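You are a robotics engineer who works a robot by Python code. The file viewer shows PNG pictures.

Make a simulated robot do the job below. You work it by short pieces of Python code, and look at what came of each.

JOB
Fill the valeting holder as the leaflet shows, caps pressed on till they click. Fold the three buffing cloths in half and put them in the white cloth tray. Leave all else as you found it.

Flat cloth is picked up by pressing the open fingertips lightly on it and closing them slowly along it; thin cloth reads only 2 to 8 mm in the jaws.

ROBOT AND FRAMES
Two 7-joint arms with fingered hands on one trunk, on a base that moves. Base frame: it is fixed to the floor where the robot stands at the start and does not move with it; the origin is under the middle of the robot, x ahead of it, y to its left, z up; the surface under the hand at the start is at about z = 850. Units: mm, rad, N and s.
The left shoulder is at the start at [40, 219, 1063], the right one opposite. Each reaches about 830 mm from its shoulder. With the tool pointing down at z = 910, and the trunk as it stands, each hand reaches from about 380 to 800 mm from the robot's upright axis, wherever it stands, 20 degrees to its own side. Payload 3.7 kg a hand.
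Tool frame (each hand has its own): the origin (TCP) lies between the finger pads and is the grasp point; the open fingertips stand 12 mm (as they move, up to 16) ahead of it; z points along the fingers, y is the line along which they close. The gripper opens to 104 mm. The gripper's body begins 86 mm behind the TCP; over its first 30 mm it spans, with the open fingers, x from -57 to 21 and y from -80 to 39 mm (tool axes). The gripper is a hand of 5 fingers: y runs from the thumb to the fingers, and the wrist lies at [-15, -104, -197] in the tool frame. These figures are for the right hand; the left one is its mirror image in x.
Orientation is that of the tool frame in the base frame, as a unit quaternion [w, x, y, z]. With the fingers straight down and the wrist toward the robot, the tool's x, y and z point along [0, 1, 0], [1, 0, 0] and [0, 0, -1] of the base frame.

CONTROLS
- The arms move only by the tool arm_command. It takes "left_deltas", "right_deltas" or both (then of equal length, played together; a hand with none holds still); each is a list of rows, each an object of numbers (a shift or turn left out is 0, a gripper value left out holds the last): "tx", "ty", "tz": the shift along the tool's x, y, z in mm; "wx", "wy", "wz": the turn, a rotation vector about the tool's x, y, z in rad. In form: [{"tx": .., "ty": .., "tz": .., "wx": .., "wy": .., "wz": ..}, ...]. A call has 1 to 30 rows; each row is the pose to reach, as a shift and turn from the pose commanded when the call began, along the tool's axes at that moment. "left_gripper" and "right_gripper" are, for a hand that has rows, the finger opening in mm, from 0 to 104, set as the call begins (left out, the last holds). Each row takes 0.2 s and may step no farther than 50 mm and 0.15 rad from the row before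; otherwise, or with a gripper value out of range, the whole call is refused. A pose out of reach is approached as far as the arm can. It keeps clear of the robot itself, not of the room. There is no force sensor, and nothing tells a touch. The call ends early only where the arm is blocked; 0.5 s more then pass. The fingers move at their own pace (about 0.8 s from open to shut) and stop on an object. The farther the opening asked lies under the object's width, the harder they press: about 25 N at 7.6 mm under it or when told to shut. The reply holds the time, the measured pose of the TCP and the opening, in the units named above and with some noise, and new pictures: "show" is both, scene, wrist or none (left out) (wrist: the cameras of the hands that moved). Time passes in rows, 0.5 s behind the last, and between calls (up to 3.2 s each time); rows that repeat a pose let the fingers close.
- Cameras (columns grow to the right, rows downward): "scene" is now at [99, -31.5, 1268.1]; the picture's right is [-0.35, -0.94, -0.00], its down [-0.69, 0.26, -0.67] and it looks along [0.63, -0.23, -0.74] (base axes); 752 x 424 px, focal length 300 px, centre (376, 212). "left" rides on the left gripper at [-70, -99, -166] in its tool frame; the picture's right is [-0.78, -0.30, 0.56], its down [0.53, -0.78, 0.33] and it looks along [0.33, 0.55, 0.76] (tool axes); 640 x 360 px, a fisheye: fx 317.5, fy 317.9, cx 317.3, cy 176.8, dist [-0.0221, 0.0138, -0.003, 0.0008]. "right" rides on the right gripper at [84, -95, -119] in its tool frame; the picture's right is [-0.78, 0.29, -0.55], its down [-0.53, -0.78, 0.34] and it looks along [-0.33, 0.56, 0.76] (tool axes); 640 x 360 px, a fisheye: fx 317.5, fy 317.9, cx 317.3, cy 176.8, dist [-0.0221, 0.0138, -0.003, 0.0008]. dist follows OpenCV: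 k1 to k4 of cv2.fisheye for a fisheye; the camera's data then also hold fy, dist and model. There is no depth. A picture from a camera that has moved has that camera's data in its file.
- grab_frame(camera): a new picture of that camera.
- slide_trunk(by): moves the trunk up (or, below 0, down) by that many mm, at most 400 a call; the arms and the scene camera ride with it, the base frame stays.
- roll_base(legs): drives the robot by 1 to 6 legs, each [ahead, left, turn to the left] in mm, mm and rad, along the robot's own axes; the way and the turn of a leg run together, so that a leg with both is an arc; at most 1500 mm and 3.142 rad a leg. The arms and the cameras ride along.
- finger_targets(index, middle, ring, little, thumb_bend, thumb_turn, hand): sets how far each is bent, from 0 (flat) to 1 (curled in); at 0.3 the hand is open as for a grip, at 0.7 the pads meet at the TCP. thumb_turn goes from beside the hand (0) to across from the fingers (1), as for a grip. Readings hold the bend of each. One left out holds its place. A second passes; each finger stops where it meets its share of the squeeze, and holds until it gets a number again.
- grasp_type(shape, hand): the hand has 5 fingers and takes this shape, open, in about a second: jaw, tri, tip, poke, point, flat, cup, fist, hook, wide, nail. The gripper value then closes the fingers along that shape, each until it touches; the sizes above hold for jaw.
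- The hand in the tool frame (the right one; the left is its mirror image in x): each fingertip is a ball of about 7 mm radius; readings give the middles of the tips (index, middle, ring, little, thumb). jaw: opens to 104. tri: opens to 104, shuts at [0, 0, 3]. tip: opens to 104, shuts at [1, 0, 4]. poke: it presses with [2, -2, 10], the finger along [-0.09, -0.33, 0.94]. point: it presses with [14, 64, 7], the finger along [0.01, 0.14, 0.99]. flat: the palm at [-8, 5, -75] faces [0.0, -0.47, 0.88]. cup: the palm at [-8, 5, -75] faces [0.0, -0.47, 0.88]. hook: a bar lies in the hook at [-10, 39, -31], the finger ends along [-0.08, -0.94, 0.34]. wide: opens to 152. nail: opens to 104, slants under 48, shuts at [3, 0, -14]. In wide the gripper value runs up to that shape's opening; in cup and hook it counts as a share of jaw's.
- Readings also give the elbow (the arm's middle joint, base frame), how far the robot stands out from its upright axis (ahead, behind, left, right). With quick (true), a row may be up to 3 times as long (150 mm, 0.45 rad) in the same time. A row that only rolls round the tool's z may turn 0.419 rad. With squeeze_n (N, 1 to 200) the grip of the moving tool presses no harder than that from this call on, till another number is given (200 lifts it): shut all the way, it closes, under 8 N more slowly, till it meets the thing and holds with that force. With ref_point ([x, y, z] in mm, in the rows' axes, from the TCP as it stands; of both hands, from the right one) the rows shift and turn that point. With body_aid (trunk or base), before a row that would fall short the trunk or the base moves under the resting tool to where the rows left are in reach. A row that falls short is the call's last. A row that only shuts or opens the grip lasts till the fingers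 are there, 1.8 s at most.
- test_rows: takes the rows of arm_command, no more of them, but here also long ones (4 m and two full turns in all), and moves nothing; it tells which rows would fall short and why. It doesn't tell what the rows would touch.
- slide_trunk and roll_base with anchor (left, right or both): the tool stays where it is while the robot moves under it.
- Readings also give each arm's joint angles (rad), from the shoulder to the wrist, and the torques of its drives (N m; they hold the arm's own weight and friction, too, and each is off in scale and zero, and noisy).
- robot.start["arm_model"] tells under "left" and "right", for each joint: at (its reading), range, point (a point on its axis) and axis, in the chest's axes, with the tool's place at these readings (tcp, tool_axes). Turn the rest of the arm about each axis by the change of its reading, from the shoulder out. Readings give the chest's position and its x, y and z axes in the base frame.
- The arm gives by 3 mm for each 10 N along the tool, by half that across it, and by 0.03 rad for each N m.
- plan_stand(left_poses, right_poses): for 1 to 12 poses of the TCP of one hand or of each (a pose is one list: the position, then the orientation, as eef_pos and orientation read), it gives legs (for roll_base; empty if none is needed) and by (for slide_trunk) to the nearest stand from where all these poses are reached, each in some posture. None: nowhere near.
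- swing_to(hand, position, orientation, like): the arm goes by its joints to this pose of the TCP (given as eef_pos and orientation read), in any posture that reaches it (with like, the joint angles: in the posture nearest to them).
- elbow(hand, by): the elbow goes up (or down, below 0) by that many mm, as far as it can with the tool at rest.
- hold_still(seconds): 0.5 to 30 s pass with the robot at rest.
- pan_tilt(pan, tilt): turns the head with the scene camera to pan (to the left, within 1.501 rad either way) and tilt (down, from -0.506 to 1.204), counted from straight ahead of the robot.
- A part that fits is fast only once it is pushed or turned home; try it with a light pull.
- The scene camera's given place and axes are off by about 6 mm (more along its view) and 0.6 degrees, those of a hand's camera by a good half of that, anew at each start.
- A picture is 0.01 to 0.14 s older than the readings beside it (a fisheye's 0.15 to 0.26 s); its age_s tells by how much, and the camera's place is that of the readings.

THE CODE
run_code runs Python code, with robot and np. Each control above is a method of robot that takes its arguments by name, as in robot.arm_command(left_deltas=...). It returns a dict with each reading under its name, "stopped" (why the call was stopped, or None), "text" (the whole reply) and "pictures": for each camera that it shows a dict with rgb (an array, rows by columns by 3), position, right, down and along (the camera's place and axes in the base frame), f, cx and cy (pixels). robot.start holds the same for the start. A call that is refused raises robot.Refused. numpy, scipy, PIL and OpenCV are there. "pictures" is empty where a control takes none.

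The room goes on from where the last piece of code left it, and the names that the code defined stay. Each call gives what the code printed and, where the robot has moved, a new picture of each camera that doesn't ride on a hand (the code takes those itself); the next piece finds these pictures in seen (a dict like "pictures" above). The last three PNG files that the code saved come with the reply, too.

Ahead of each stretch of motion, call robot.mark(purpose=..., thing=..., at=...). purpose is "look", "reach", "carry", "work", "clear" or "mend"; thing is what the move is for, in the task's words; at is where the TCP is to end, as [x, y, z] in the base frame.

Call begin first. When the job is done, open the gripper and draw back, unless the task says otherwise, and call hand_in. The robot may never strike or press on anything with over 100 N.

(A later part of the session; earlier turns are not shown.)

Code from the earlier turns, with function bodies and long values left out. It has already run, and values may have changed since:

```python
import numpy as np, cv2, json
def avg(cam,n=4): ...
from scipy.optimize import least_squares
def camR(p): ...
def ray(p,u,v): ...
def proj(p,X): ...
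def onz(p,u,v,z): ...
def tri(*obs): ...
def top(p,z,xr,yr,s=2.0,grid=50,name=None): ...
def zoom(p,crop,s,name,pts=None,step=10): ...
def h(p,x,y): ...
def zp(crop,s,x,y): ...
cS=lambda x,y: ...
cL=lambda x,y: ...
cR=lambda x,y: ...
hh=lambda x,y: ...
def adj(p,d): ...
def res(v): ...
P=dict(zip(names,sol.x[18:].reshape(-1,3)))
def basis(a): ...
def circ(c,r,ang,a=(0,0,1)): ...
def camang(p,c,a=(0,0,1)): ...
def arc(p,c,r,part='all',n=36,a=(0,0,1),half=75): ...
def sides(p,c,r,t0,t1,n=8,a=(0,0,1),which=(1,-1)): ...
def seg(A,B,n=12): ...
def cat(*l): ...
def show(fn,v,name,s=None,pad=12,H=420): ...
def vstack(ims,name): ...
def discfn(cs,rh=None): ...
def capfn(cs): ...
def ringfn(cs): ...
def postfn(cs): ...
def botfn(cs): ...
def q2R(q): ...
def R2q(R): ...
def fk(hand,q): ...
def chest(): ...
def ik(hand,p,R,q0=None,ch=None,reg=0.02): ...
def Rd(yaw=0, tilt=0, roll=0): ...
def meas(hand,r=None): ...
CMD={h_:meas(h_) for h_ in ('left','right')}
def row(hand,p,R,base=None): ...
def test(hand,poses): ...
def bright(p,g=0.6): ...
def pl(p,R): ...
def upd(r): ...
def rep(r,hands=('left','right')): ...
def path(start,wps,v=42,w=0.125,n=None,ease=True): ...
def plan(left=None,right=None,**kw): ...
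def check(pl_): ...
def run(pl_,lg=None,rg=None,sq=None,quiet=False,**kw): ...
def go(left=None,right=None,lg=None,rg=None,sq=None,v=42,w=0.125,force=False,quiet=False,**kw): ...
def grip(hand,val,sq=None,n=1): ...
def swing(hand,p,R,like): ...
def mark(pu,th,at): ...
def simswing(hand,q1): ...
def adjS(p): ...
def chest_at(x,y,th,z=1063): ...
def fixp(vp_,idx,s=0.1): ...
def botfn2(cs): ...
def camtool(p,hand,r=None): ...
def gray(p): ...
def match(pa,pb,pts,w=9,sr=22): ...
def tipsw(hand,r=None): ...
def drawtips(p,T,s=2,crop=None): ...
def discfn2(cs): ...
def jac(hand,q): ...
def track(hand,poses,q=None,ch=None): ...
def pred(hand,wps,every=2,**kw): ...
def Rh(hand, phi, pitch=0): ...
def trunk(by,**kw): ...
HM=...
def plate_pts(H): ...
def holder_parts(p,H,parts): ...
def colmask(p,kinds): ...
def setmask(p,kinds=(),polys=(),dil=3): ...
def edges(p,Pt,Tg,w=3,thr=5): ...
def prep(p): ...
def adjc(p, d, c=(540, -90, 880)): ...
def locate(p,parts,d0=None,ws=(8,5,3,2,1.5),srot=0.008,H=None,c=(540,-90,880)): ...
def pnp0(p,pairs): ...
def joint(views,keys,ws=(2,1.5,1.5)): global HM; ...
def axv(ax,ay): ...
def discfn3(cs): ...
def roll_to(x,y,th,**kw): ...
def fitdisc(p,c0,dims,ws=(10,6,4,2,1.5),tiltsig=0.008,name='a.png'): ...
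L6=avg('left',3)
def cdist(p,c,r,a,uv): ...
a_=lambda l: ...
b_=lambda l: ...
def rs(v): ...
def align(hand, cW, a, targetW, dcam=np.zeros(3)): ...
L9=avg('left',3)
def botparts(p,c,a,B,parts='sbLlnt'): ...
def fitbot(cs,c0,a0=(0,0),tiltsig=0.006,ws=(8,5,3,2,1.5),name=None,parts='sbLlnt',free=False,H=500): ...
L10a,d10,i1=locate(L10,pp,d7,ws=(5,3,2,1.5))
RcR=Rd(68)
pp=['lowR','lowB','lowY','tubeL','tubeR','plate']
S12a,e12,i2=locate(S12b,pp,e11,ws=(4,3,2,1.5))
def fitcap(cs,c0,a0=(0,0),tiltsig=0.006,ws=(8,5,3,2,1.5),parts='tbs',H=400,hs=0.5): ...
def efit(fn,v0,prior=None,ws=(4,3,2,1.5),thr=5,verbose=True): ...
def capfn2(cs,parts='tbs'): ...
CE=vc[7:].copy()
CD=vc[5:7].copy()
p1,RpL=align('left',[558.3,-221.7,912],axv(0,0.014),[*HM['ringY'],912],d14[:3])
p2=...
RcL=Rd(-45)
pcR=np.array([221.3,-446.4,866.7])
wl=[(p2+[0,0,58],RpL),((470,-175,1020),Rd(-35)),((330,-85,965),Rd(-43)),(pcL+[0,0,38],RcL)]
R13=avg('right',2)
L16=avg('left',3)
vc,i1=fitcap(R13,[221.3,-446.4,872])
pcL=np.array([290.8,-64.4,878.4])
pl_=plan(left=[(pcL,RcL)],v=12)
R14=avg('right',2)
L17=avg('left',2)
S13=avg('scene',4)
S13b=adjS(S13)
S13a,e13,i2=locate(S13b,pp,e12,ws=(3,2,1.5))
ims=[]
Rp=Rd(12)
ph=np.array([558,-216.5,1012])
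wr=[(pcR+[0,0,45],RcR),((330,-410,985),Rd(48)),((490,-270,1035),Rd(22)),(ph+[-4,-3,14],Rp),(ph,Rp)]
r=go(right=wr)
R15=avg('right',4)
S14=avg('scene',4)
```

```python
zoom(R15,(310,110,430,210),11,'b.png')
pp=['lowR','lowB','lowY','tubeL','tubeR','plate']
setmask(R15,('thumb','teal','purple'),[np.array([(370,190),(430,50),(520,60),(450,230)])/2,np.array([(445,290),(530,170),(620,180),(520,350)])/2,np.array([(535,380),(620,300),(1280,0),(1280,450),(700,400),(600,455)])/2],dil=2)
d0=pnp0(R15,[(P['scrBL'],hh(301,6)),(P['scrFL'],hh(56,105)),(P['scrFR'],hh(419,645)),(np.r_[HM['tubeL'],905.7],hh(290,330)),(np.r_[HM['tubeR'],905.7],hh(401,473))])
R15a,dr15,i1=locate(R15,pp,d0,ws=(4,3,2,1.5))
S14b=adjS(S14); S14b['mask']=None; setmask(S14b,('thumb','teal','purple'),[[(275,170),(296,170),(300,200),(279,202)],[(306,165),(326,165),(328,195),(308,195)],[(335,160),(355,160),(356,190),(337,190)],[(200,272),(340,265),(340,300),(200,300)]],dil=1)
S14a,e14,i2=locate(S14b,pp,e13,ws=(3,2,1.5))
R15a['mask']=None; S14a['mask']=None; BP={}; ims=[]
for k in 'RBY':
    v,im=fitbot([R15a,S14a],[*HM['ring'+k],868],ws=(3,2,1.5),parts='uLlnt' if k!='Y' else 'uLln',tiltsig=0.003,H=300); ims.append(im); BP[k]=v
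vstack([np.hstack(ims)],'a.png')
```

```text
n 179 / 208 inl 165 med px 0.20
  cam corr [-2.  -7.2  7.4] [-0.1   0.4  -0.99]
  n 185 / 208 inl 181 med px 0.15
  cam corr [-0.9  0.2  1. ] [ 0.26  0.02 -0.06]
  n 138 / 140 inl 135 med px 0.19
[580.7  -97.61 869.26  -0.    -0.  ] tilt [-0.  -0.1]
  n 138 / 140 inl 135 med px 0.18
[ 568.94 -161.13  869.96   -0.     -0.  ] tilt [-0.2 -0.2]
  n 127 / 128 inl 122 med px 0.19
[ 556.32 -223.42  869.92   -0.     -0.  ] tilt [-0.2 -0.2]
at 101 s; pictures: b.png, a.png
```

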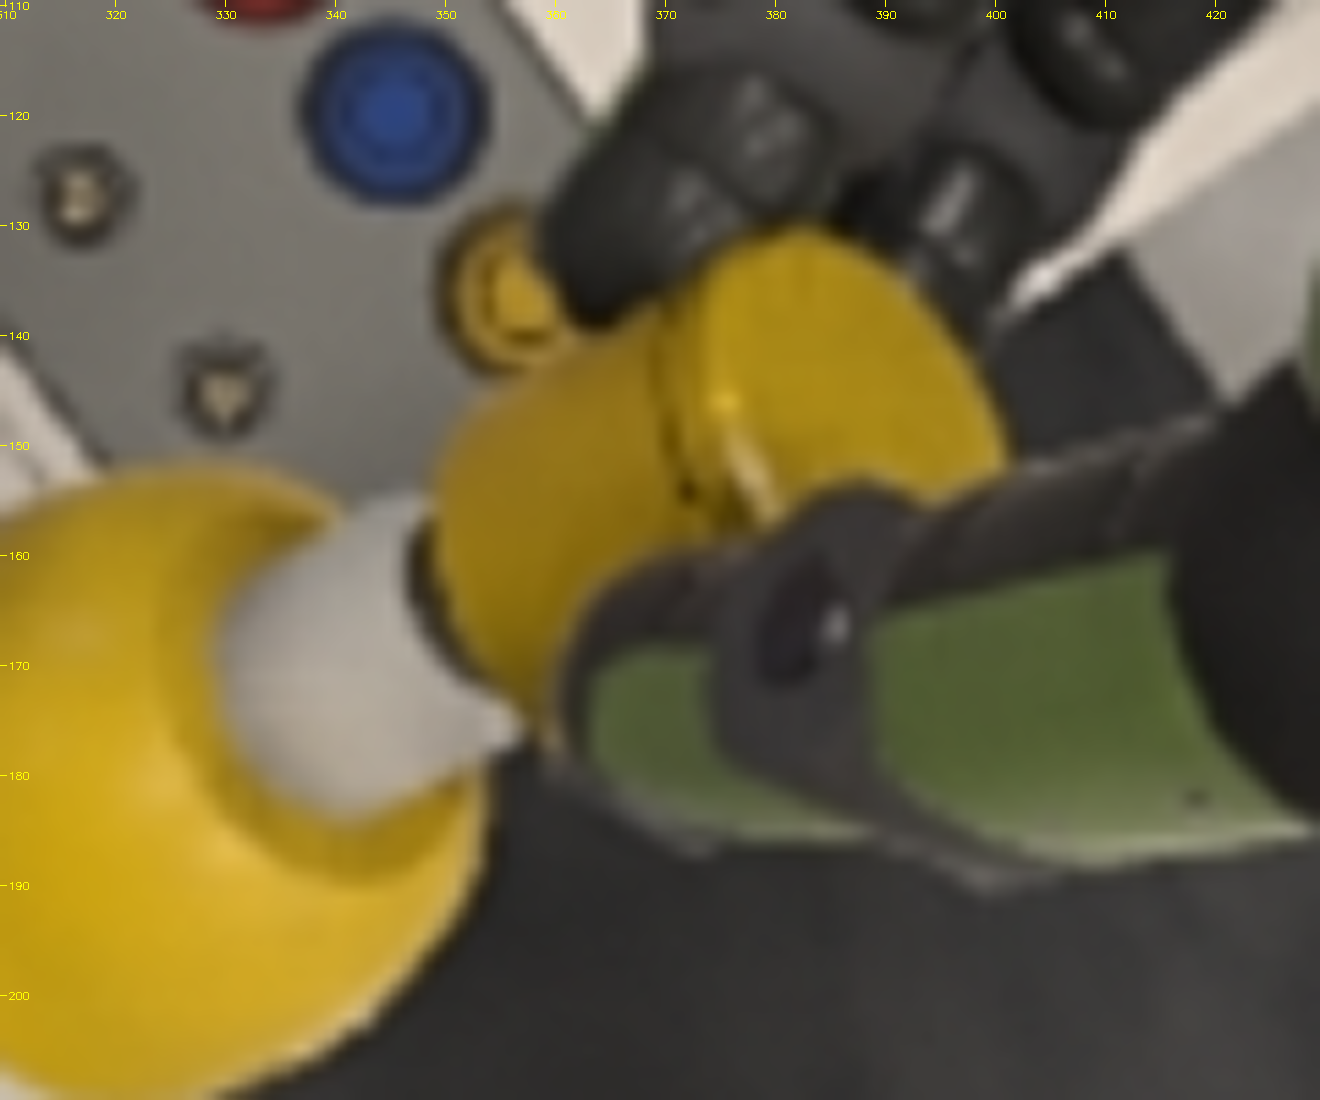

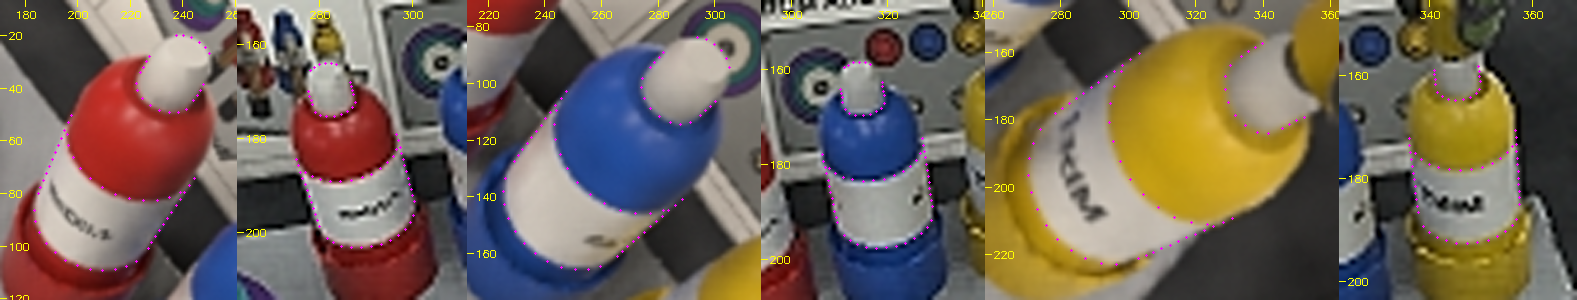

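```python
z_=lambda l:np.array([zp((310,110),11,x,y) for x,y in l])
setmask(R15a,(),[z_([(545,740),(570,610),(650,550),(760,530),(850,475),(940,500),(1010,465),(1320,380),(1320,880),(700,850)])],dil=1)
setmask(S14a,(),[[(346,138),(356,138),(356,156),(346,156)]],dil=0)
v,im=fitcap([R15a,S14a],[557,-224,1020],tiltsig=0.08,ws=(5,4,3,2,1.5),H=600); vstack([im],'a.png')
a=axv(*v[3:5]); bot=v[:3]-v[6]*a; nz=BP['Y'][:3]+120.6*axv(*BP['Y'][3:5]); print('cap bottom',bot,'nozzle top',nz)
v1,_=fitcap([R15a],v[:3],v[3:5],tiltsig=0.08,ws=(2,1.5)); print(v1[:3]-v1[6]*axv(*v1[3:5]))
```

```text
n 54 / 104 inl 39 med px 0.36
[ 546.19 -223.64 1029.31   -0.06   -0.02   13.2    22.98] tilt [-3.2 -1.4]
cap bottom [ 547.49 -223.07 1006.37] nozzle top [ 555.98 -223.8   990.52]
  n 28 / 52 inl 23 med px 0.29
[ 545.44 -223.45 1029.81   -0.06   -0.03   13.2    22.93] tilt [-3.6 -1.7]
[ 546.87 -222.79 1006.94]
at 101 s; pictures: a.png
```

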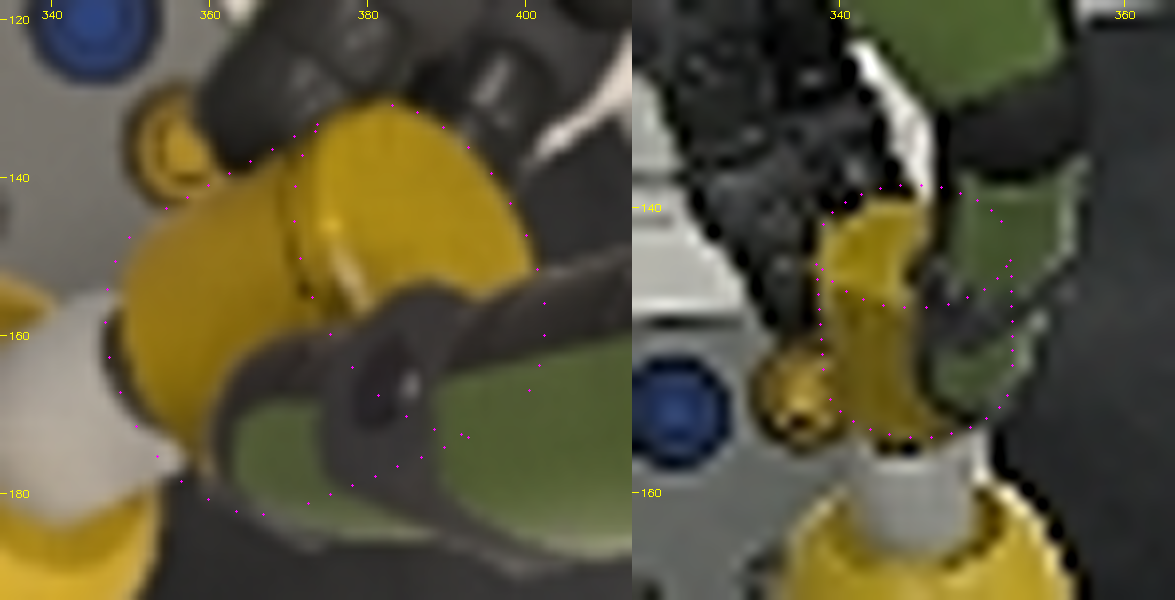

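```python
def hulld(p,c,a,r,hgt,uv):
    an=np.linspace(0,2*np.pi,120,endpoint=False)
    Q=np.vstack([proj(p,circ(c+dz*a,rr,an,a)[0]) for dz,rr in ((0,r-CE[0]),(-CE[1],r),(-hgt,r-CE[2]))])
    from scipy.spatial import ConvexHull
    eq=ConvexHull(Q).equations
    return (np.array(uv)@eq[:,:2].T+eq[:,2]).max(1)
def fitcap_m(items,c0,tiltsig=0.1,pri=None):
    def rs(v):
        a=axv(*v[3:5]); o=[v[3:5]/tiltsig*0.4]
        for p,sil,near in items:
            o.append(hulld(p,v[:3],a,CD[0],CD[1],sil))
            if near is not None and len(near): o.append(cdist(p,v[:3]-CE[1]*a,CD[0],a,near))
        if pri is not None: o.append((v[:3]-pri[0])/pri[1]*0.4)
        return np.concatenate(o)
    so=least_squares(rs,[*c0,0,0],loss='soft_l1',f_scale=0.5,x_scale=[1,1,1,.03,.03]); v=so.x; a=axv(*v[3:5])
    cov=np.linalg.inv(so.jac.T@so.jac)*0.16
    print('top',v[:3],'tilt',np.degrees(v[3:5]).round(1),'bottom',v[:3]-CD[1]*a,'rms %.2f'%np.sqrt(np.mean(so.fun**2)),'sd',np.sqrt(np.diag(cov))*[1,1,1,57,57]); return v
s_=lambda l:np.array([zp((260,110),6,x,y) for x,y in l])
itR=(R15a,z_([(740,245),(800,226),(860,245),(920,295),(970,370),(1003,440),(680,285),(480,405),(445,460),(435,520),(445,590),(475,660),(520,715)]),z_([(698,310),(700,370),(715,440),(748,505)]))
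itS=(S14a,s_([(478,195),(495,182),(512,181),(477,230),(482,265),(495,279),(515,284)]),None)
def toW(p_raw,p_adj,X): return p_adj['position']+camR(p_adj)@camR(p_raw).T@(np.asarray(X)-p_raw['position'])
t,R=meas('right'); tW=toW(R15,R15a,t); print('TCP in model frame',tW)
v=fitcap_m([itR],tW+[0,0,4]); v=fitcap_m([itR,itS],tW+[0,0,4]); v=fitcap_m([itR,itS],tW+[0,0,4],pri=(tW+[0,0,4.3],np.array([1.5,1.5,1.5])))
show(capfn2([R15a,S14a]),np.r_[v,CD],'a.png',H=600); print('nozzle',nz)
```

```text
TCP in model frame [ 555.37 -223.23 1020.  ]
top [ 553.36 -226.07 1025.19] tilt [ 1.7 -1.1] bottom [ 552.7  -225.62 1002.38] rms 0.23 sd [1.02 0.38 0.84 0.81 0.67]
top [ 553.74 -226.23 1024.81] tilt [ 1.8 -1.2] bottom [ 553.04 -225.73 1002.01] rms 0.48 sd [0.99 0.37 0.83 0.82 0.66]
top [ 554.06 -226.32 1024.56] tilt [ 1.8 -1.2] bottom [ 553.36 -225.83 1001.75] rms 0.48 sd [0.8  0.32 0.67 0.82 0.65]
nozzle [ 555.98 -223.8   990.52]
at 101 s; pictures: a.png
```

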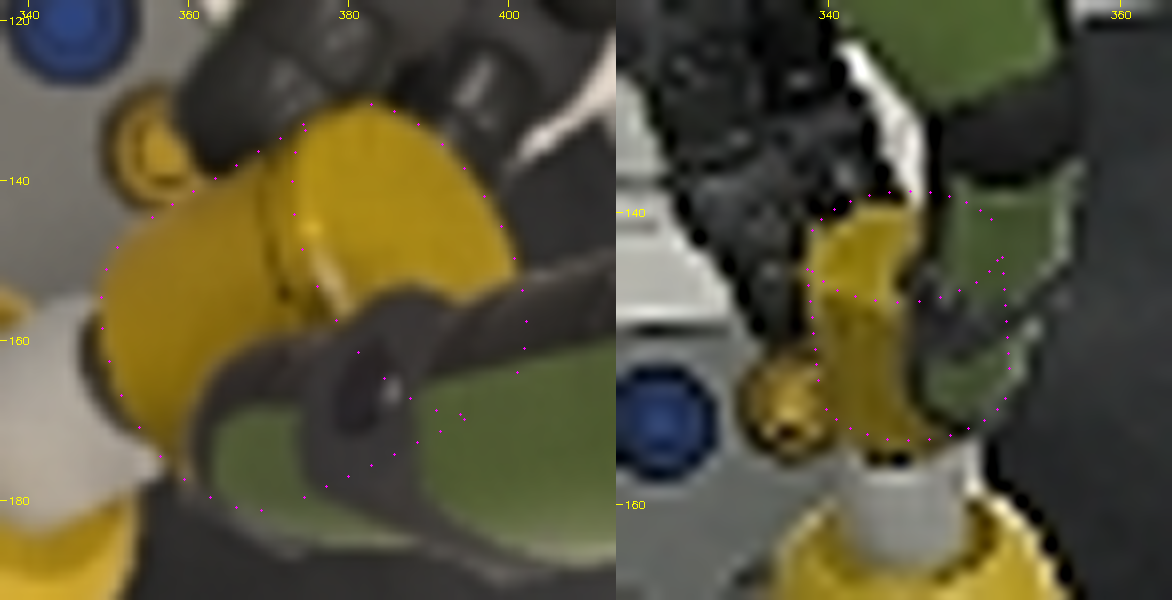

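```python
a=axv(*v[3:5]); bot=v[:3]-CD[1]*a; dW=tW-t
p1,Rp=align('right',bot,a,[nz[0],nz[1],bot[2]],dW); print(p1-CMD['right'][0])
mark('work','yellow cap',p1-[0,0,28])
r=go(right=[(p1+[0,0,-6],Rp),(p1+[0,0,-27.5],Rp)],v=6); print(r['right_fingertips'],r['right_joint torques'])
R16=avg('right',3); zoom(R16,(310,110,430,210),8,'b.png')
```

```text
[ 2.08  2.41 -0.01]
t=102.7 stop=None
 right [560.5, -212.1, 990.4] err [0.4, 2.0, 5.9] rot [0.2, -0.6, 0.3] grip 20.0 q [1.13, 0.5, -0.82, 1.58, 0.8, -1.46, 0.44] chest z 1163.5
[[8.8, 12.8, 2.9], [-10.2, 17.4, 3.3], [-24.5, -3.8, -65.4], [-37.2, -6.5, -71.5], [0.0, -17.0, 1.8]] [12.27, 1.63, 3.25, 0.18, -0.23, 0.04, -0.15]
at 103 s; pictures: scene, b.png
```

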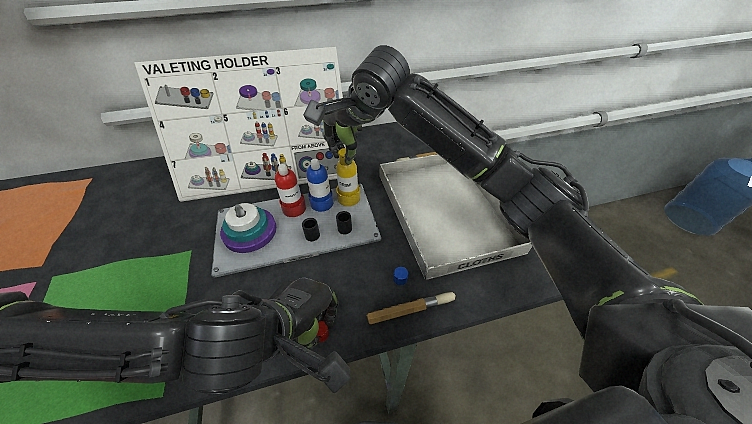

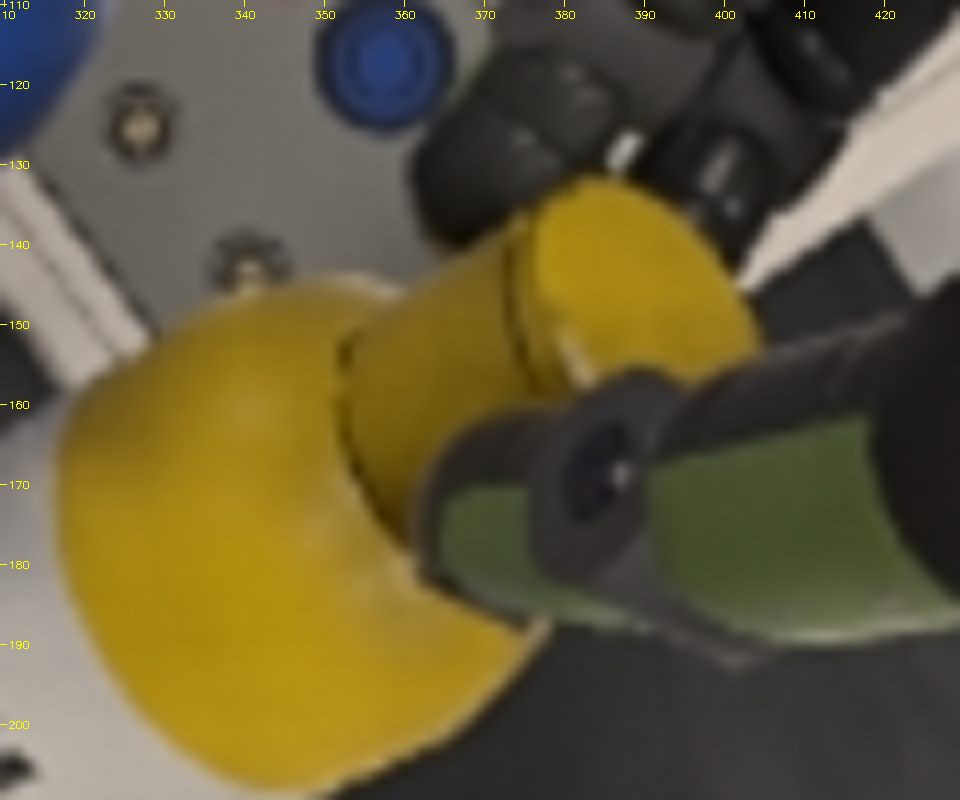

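```python
S15=avg('scene',5)
def capheight(p,k,sil,near,crop,s,d):
    q=adjc(p,d); q['mask']=None; prep(q)
    vb,im=fitbot([q],BP[k][:3],ws=(4,3,2,1.5),parts='uLl',tiltsig=0.02,H=300)
    zz=lambda l:np.array([zp(crop,s,x,y) for x,y in l]); a=axv(*vb[3:5])
    def rs(v):
        c=vb[:3]+v[0]*a+[v[1],v[2],0]; aa=axv(*(vb[3:5]+v[3:5]))
        return np.r_[hulld(q,c,aa,CD[0],CD[1],zz(sil)),cdist(q,c-CE[1]*aa,CD[0],aa,zz(near)) if near else [],v[1:3]/0.5*.4,v[3:5]/0.03*.4]
    so=least_squares(rs,[128,0,0,0,0],loss='soft_l1',f_scale=.5); print('cap top above foot %.1f bottom %.1f'%(so.x[0],so.x[0]-CD[1]),so.x[1:],'rms %.2f'%np.sqrt(np.mean(so.fun**2))); return im
im=capheight(R16,'Y',[(545,200),(600,178),(660,198),(720,255),(758,320),(480,240),(410,290),(350,345),(340,420),(365,500)],[(532,240),(535,300),(555,360)],(310,110),8,dr15)
vstack([np.hstack([im,zoom(S15,(300,135,370,185),6,None)])],'a.png')
```

```text
n 48 / 48 inl 43 med px 0.10
[ 555.38 -223.37  873.28    0.01   -0.01] tilt [ 0.5 -0.5]
cap top above foot 129.1 bottom 106.2 [-0.28  1.04 -0.03  0.02] rms 0.59
at 103 s; pictures: a.png
```

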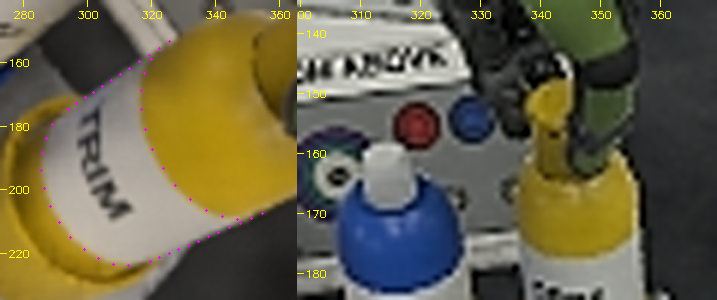

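```python
pz=CMD['right'][0].copy()
r=run({'right':[(pz+[0,0,-2.5],Rp),(pz+[0,0,-5],Rp),(pz+[0,0,-5],Rp)]},rg=8,sq=30); print(r['right_fingertips'])
R17=avg('right',2); zs=r['right_eef_pos'][2]
r=run({'right':[(pz+[0,0,2],Rp),(pz+[0,0,8],Rp),(pz+[0,0,12],Rp)]}); print(r['right_fingertips'])
R18=avg('right',2); S16=avg('scene',4)
vstack([np.hstack([zoom(R17,(260,110,430,250),4,None),zoom(R18,(260,110,430,250),4,None)]),np.hstack([zoom(S15,(300,135,370,215),7,None),zoom(S16,(300,135,370,215),7,None)])],'a.png')
```

```text
t=103.5 stop=None
 right [560.5, -212.2, 989.2] err [0.4, 1.9, 9.7] rot [0.4, -0.8, 0.2] grip 19.1 q [1.12, 0.49, -0.82, 1.58, 0.8, -1.45, 0.43] chest z 1163.5
[[10.5, 12.0, 2.3], [-10.2, 17.4, 3.3], [-24.5, -3.8, -65.4], [-37.2, -6.5, -71.5], [0.0, -16.6, 2.3]]
t=104.6 stop=None
 right [561.0, -213.6, 996.2] err [0.9, 0.5, -0.3] rot [0.1, -0.1, 0.2] grip 19.6 q [1.14, 0.49, -0.81, 1.58, 0.81, -1.48, 0.43] chest z 1163.4
[[8.5, 13.1, 3.1], [-10.2, 17.4, 3.3], [-25.3, -3.9, -65.1], [-37.0, -4.2, -70.4], [0.1, -17.8, 2.3]]
at 105 s; pictures: scene, a.png
```

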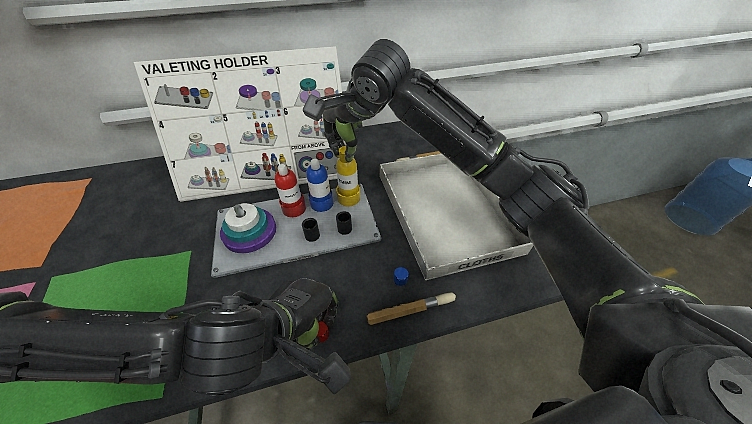

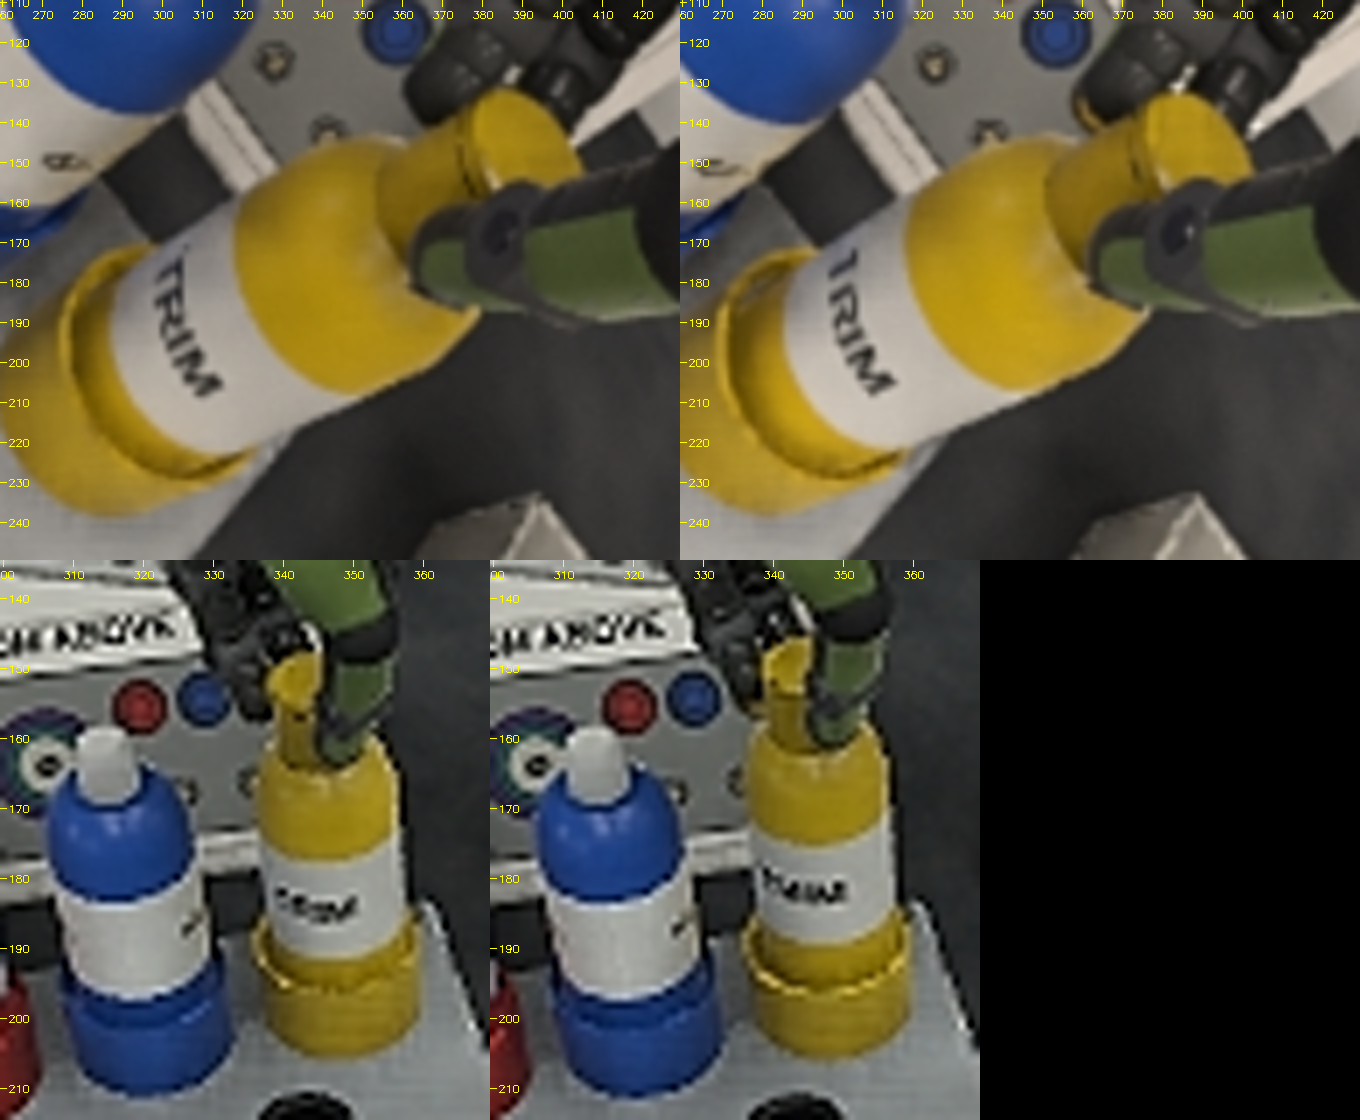

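```python
pz2=pz+[0,0,6.5]
r=run({'right':[(pz2,Rp)]*2})
mark('clear','yellow cap',pz2+[0,0,45])
r=grip('right',46)
RcR=Rd(20); pcR=np.array([322.3,-228,868])
wr=[(pz2+[0,0,36],Rp),((470,-245,1030),Rd(15)),((345,-235,965),Rd(19)),(pcR+[0,0,40],RcR)]
RpL=Rd(-24); phL=np.array([580.5,-99.3,1020])
wl=[(pcL+[0,0,45],RcL),((380,-45,1000),Rd(-38)),((520,-75,1042),Rd(-28)),(phL+[-3,2,14],RpL),(phL,RpL)]
o=pred('right',wr+[(pcR,RcR)],every=3); print(); o=pred('left',wl,every=3)
mark('carry','red cap',phL-[0,0,24])
r=go(left=wl,right=wr); print(r['left_fingertips'])
L18=avg('left',4); S17=avg('scene',4); R19=avg('right',3); vstack([drawtips(L18,tipsw('left'))],'b.png'); zoom(S17,(240,110,380,240),6,'a.png'); vstack([drawtips(R19,tipsw('right'))],'c.png')
```

```text
t=105.3 stop=None
 right [561.1, -213.1, 991.0] err [1.0, 1.0, 0.0] rot [0.1, -0.1, 0.2] grip 19.8 q [1.13, 0.49, -0.81, 1.58, 0.8, -1.47, 0.43] chest z 1163.5
t=106.8 stop=None
 right [560.9, -213.0, 991.5] err [0.8, 1.1, 0.5] rot [0.1, -0.1, 0.2] grip 46.6 q [1.13, 0.49, -0.81, 1.58, 0.8, -1.47, 0.43] chest z 1163.5
   [ 560. -214. 1020.] q [ 1.19  0.49 -0.8   1.57  0.83 -1.52  0.42] elbow [ 253. -402. 1069.] wrist [ 455. -246. 1214.] e 0.0
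   [ 464. -245. 1030.] q [ 1.07  0.71 -0.67  1.94  1.01 -1.64  0.49] elbow [ 201. -460. 1059.] wrist [ 367. -287. 1227.] e 0.0
   [ 357. -237.  978.] q [ 0.79  0.93 -0.6   2.36  1.02 -1.57  0.64] elbow [ 124. -502. 1036.] wrist [ 263. -284. 1176.] e 0.0
   [ 322. -228.  884.] q [ 0.46  1.01 -0.69  2.44  0.73 -1.33  0.66] elbow [  64. -510. 1010.] wrist [ 229. -278. 1081.] e 0.0
   [ 322. -228.  868.] q [ 0.42  1.01 -0.71  2.42  0.68 -1.29  0.65] elbow [  58. -508. 1006.] wrist [ 229. -278. 1065.] e 0.0

   [291. -64. 904.] q [ 1.42  0.46 -1.7   2.39  0.71 -1.36  1.33] elbow [ 342.  290. 1115.] wrist [ 228.   20. 1101.] e 0.0
   [361. -47. 991.] q [ 1.61  0.57 -1.51  2.26  1.05 -1.33  1.17] elbow [ 334.  321. 1174.] wrist [ 290.   31. 1188.] e 0.0
   [ 471.  -61. 1035.] q [ 1.68  0.48 -1.47  1.84  1.18 -1.3   0.97] elbow [ 343.  294. 1196.] wrist [ 390.    6. 1233.] e 0.0
   [ 577.  -97. 1034.] q [ 1.67  0.24 -1.49  1.3   1.18 -1.23  0.81] elbow [ 358.  220. 1195.] wrist [ 488.  -41. 1232.] e 0.0
   [ 580.  -99. 1020.] q [ 1.64  0.23 -1.51  1.29  1.16 -1.2   0.81] elbow [ 358.  217. 1187.] wrist [ 491.  -43. 1217.] e 0.0
t=109.5 stop=None
 left [581.4, -98.4, 1020.9] err [0.9, 0.9, 0.9] rot [-0.0, -0.2, -0.1] grip 19.2 q [1.65, 0.24, -1.51, 1.3, 1.17, -1.2, 0.81]
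 right [322.2, -227.8, 908.0] err [-0.1, 0.2, 0.0] rot [0.2, -0.1, -0.0] grip 46.6 q [0.56, 1.01, -0.69, 2.47, 0.81, -1.4, 0.69] chest z 1161.5
[[-8.8, 15.8, 4.3], [8.3, 15.6, 3.5], [24.9, -4.4, -66.3], [36.6, -5.0, -70.2], [-0.9, -17.5, 2.7]]
at 109 s; pictures: scene, b.png, a.png, c.png
```

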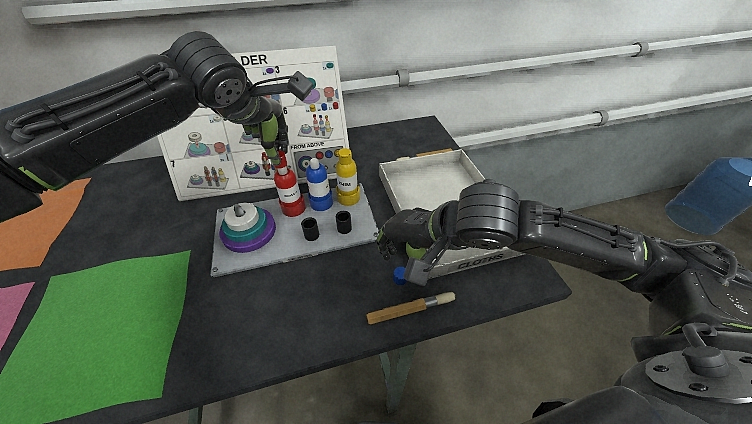

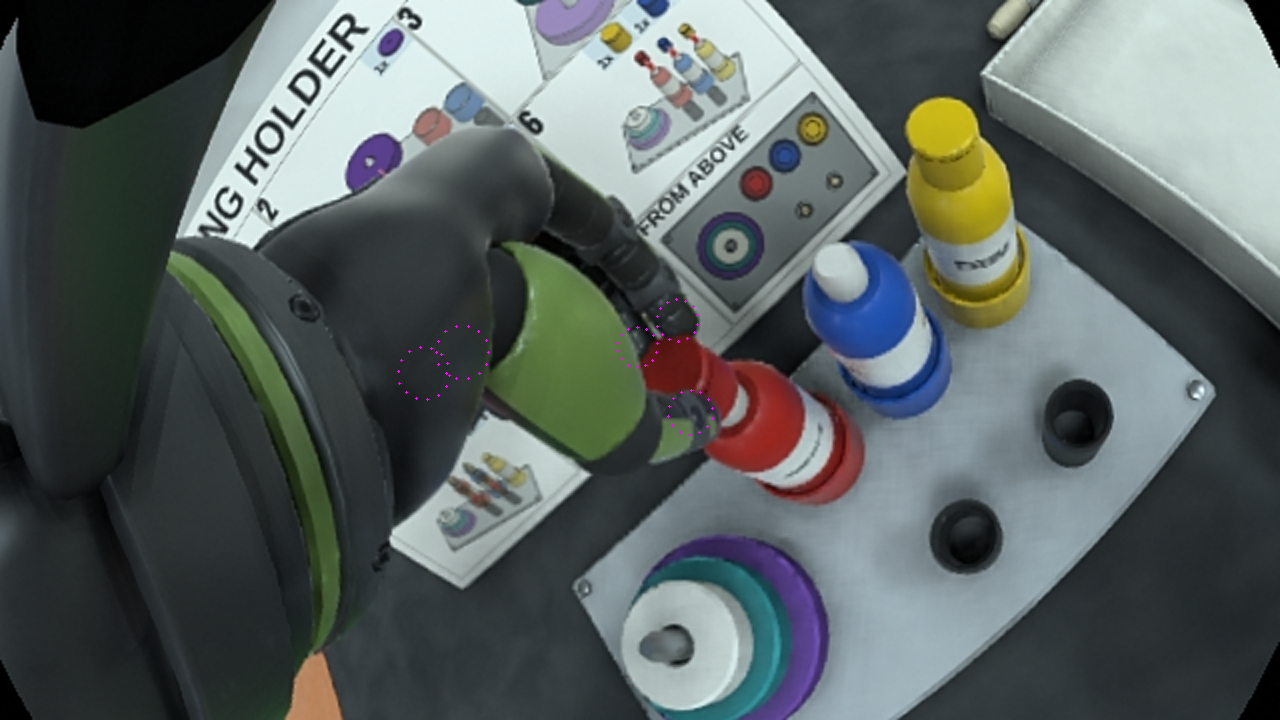

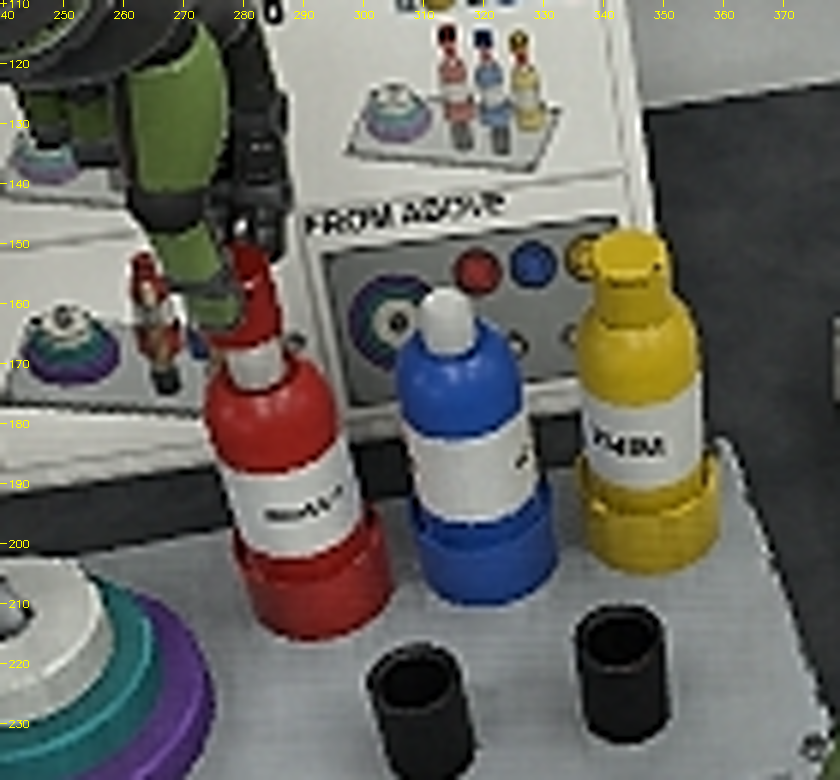

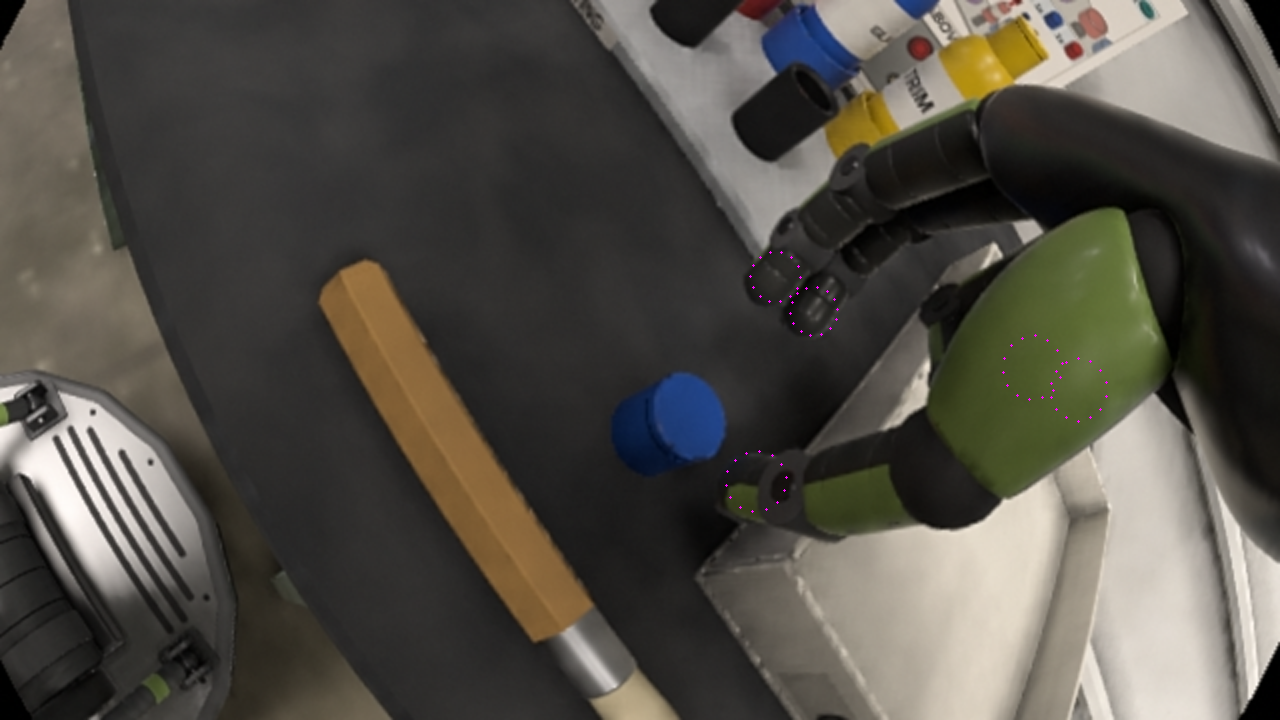

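```python
vbc2,i4=fitcap(R19,onz(R19,*hh(688,417),873))
setmask(L18,('thumb','teal','purple'),[np.array([(0,0),(480,110),(700,320),(770,360),(830,410),(800,480),(740,480),(600,480),(0,720)])/2,np.array([(800,270),(870,230),(935,330),(900,385),(840,365)])/2,np.array([(900,100),(980,100),(1020,240),(990,285),(935,265)])/2],dil=2)
L18a,d18,i1=locate(L18,pp,d10,ws=(6,4,3,2,1.5))
S17b=adjS(S17); setmask(S17b,('thumb','teal','purple'),[[(275,170),(296,170),(300,200),(279,202)],[(306,165),(326,165),(328,195),(308,195)],[(335,160),(355,160),(356,190),(337,190)],[(374,225),(400,200),(400,260),(374,260)]],dil=1)
S17a,e17,i2=locate(S17b,pp,e14,ws=(3,2,1.5))
setmask(L18a,(),[np.array([(640,380),(700,390),(720,440),(600,480)])/2]); S17a['mask']=None; ims=[]
for k in 'RBY':
    v,im=fitbot([L18a,S17a],[*HM['ring'+k],869],ws=(3,2,1.5),parts={'R':'uLln','B':'uLlnt','Y':'uLl'}[k],tiltsig=0.003,H=300); ims.append(im); BP[k]=v
vstack([np.hstack(ims),i4],'a.png'); zoom(L18,(305,150,405,240),12,'b.png'); zoom(S17,(262,140,302,180),20,'c.png')
```

```text
n 52 / 52 inl 48 med px 0.15
[ 319.25 -226.18  872.87   -0.     -0.01   13.2    22.92] tilt [-0.2 -0.3]
  n 168 / 208 inl 150 med px 0.21
  cam corr [ 0.3  1.6 -3.8] [ 0.36 -0.   -0.09]
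  n 189 / 208 inl 182 med px 0.18
  cam corr [-1.5  0.2  1.8] [ 0.2   0.04 -0.02]
  n 119 / 128 inl 112 med px 0.17
[580.2  -97.44 870.31  -0.    -0.  ] tilt [-0.1 -0. ]
  n 138 / 140 inl 130 med px 0.18
[ 569.16 -160.9   870.34   -0.     -0.  ] tilt [-0.2 -0. ]
  n 95 / 96 inl 87 med px 0.19
[ 558.9  -223.95  869.62   -0.     -0.  ] tilt [-0.1 -0. ]
at 109 s; pictures: a.png, b.png, c.png
```

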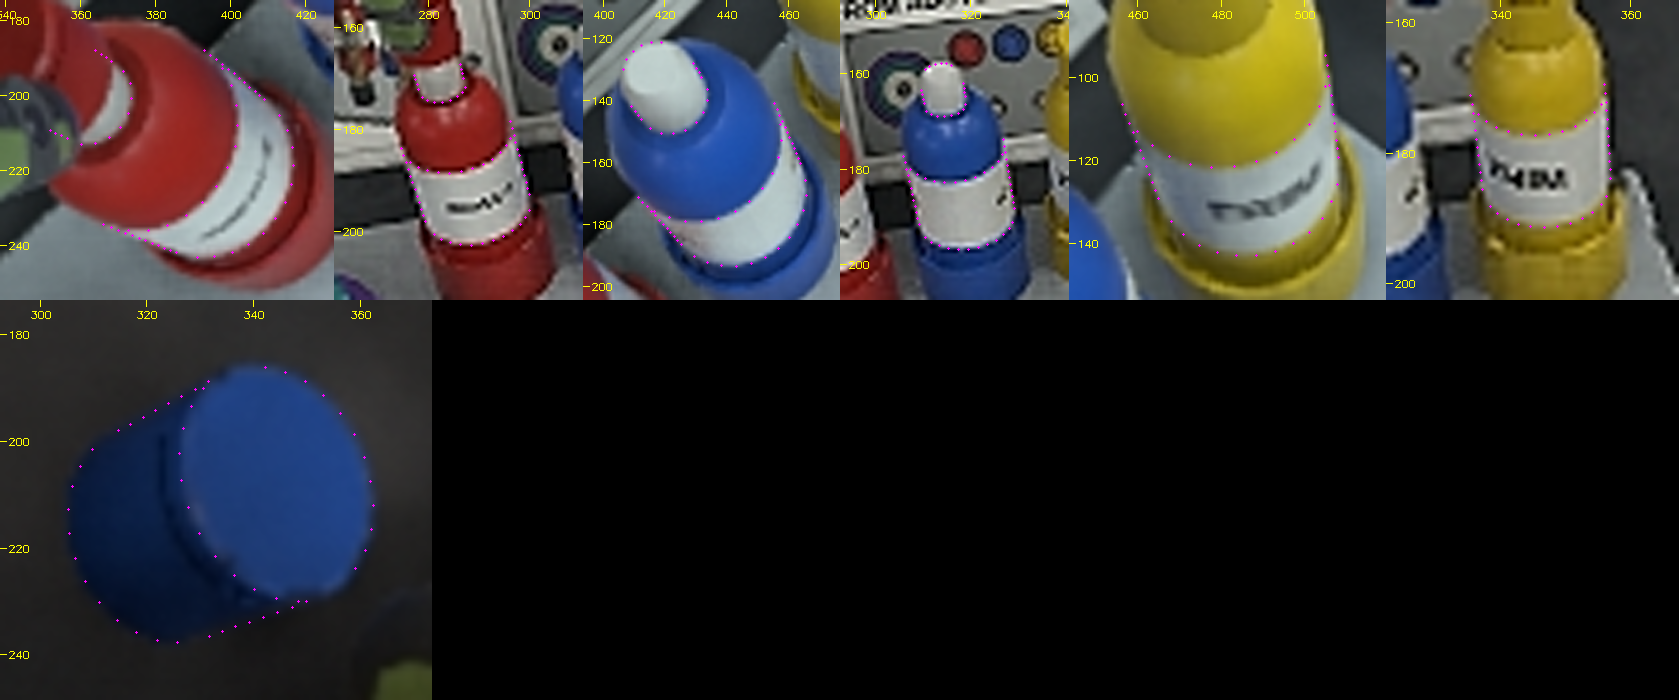

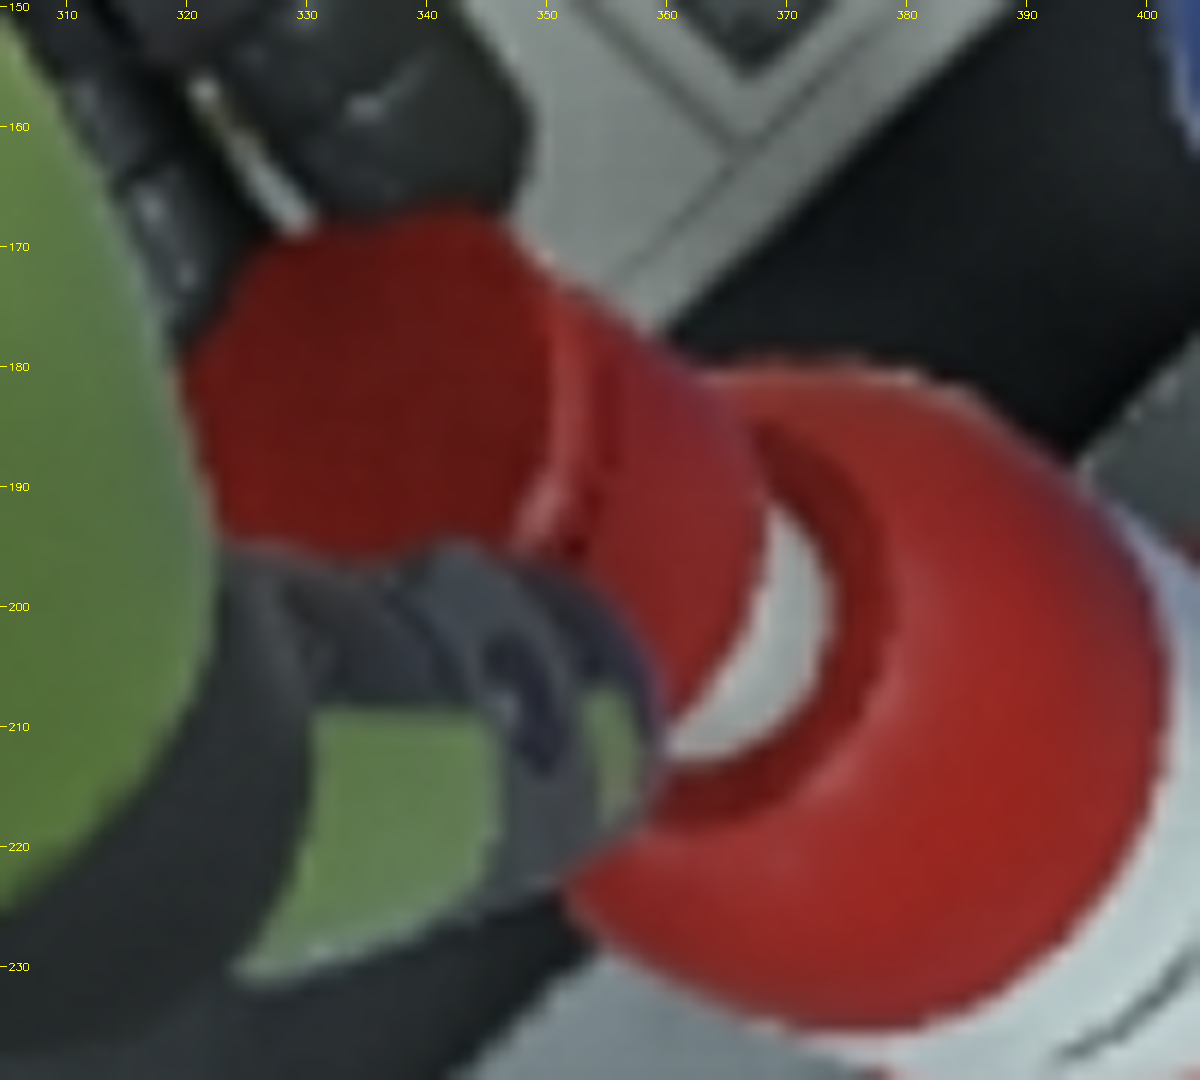

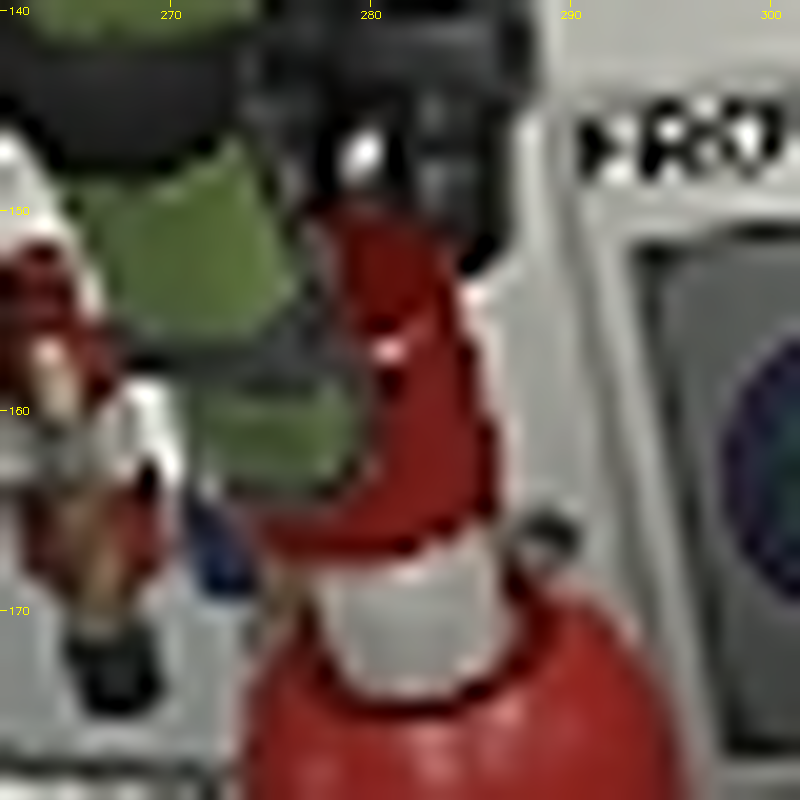

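```python
z_=lambda l:np.array([zp((305,150),12,x,y) for x,y in l]); s_=lambda l:np.array([zp((262,140),20,x,y) for x,y in l])
itL=(L18a,z_([(192,368),(230,290),(280,243),(350,226),(560,285),(640,335),(700,385),(755,460),(768,530),(757,610),(720,675),(680,720)]),z_([(583,370),(583,450),(563,520)]))
itS=(S17a,s_([(455,290),(480,380),(497,470),(480,520),(420,553),(350,563),(270,555),(340,205),(400,215),(440,245)]),None)
t,R=meas('left'); tW=toW(L18,L18a,t); print('TCP in model frame',tW)
v=fitcap_m([itL],tW+[0,0,6]); v=fitcap_m([itL,itS],tW+[0,0,6]); v=fitcap_m([itL,itS],tW+[0,0,6],pri=(tW+[0,0,6.5],np.array([1.5,1.5,1.5])))
show(capfn2([L18a,S17a]),np.r_[v,CD],'a.png',H=600); nz=BP['R'][:3]+120.6*axv(*BP['R'][3:5]); print('nozzle',nz)
```

```text
TCP in model frame [ 581.72  -97.74 1017.05]
top [ 576.38  -97.05 1020.03] tilt [-0.6 -0. ] bottom [576.63 -97.03 997.21] rms 0.32 sd [1.31 0.26 1.87 1.   1.07]
top [ 575.3   -96.93 1021.55] tilt [-1.2  0.2] bottom [575.76 -97.02 998.74] rms 0.35 sd [0.59 0.25 0.76 0.9  1.01]
top [ 575.33  -96.98 1021.56] tilt [-1.  0.] bottom [575.73 -97.   998.74] rms 0.46 sd [0.57 0.25 0.73 0.89 1.  ]
nozzle [579.98 -97.54 990.9 ]
at 109 s; pictures: a.png
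```

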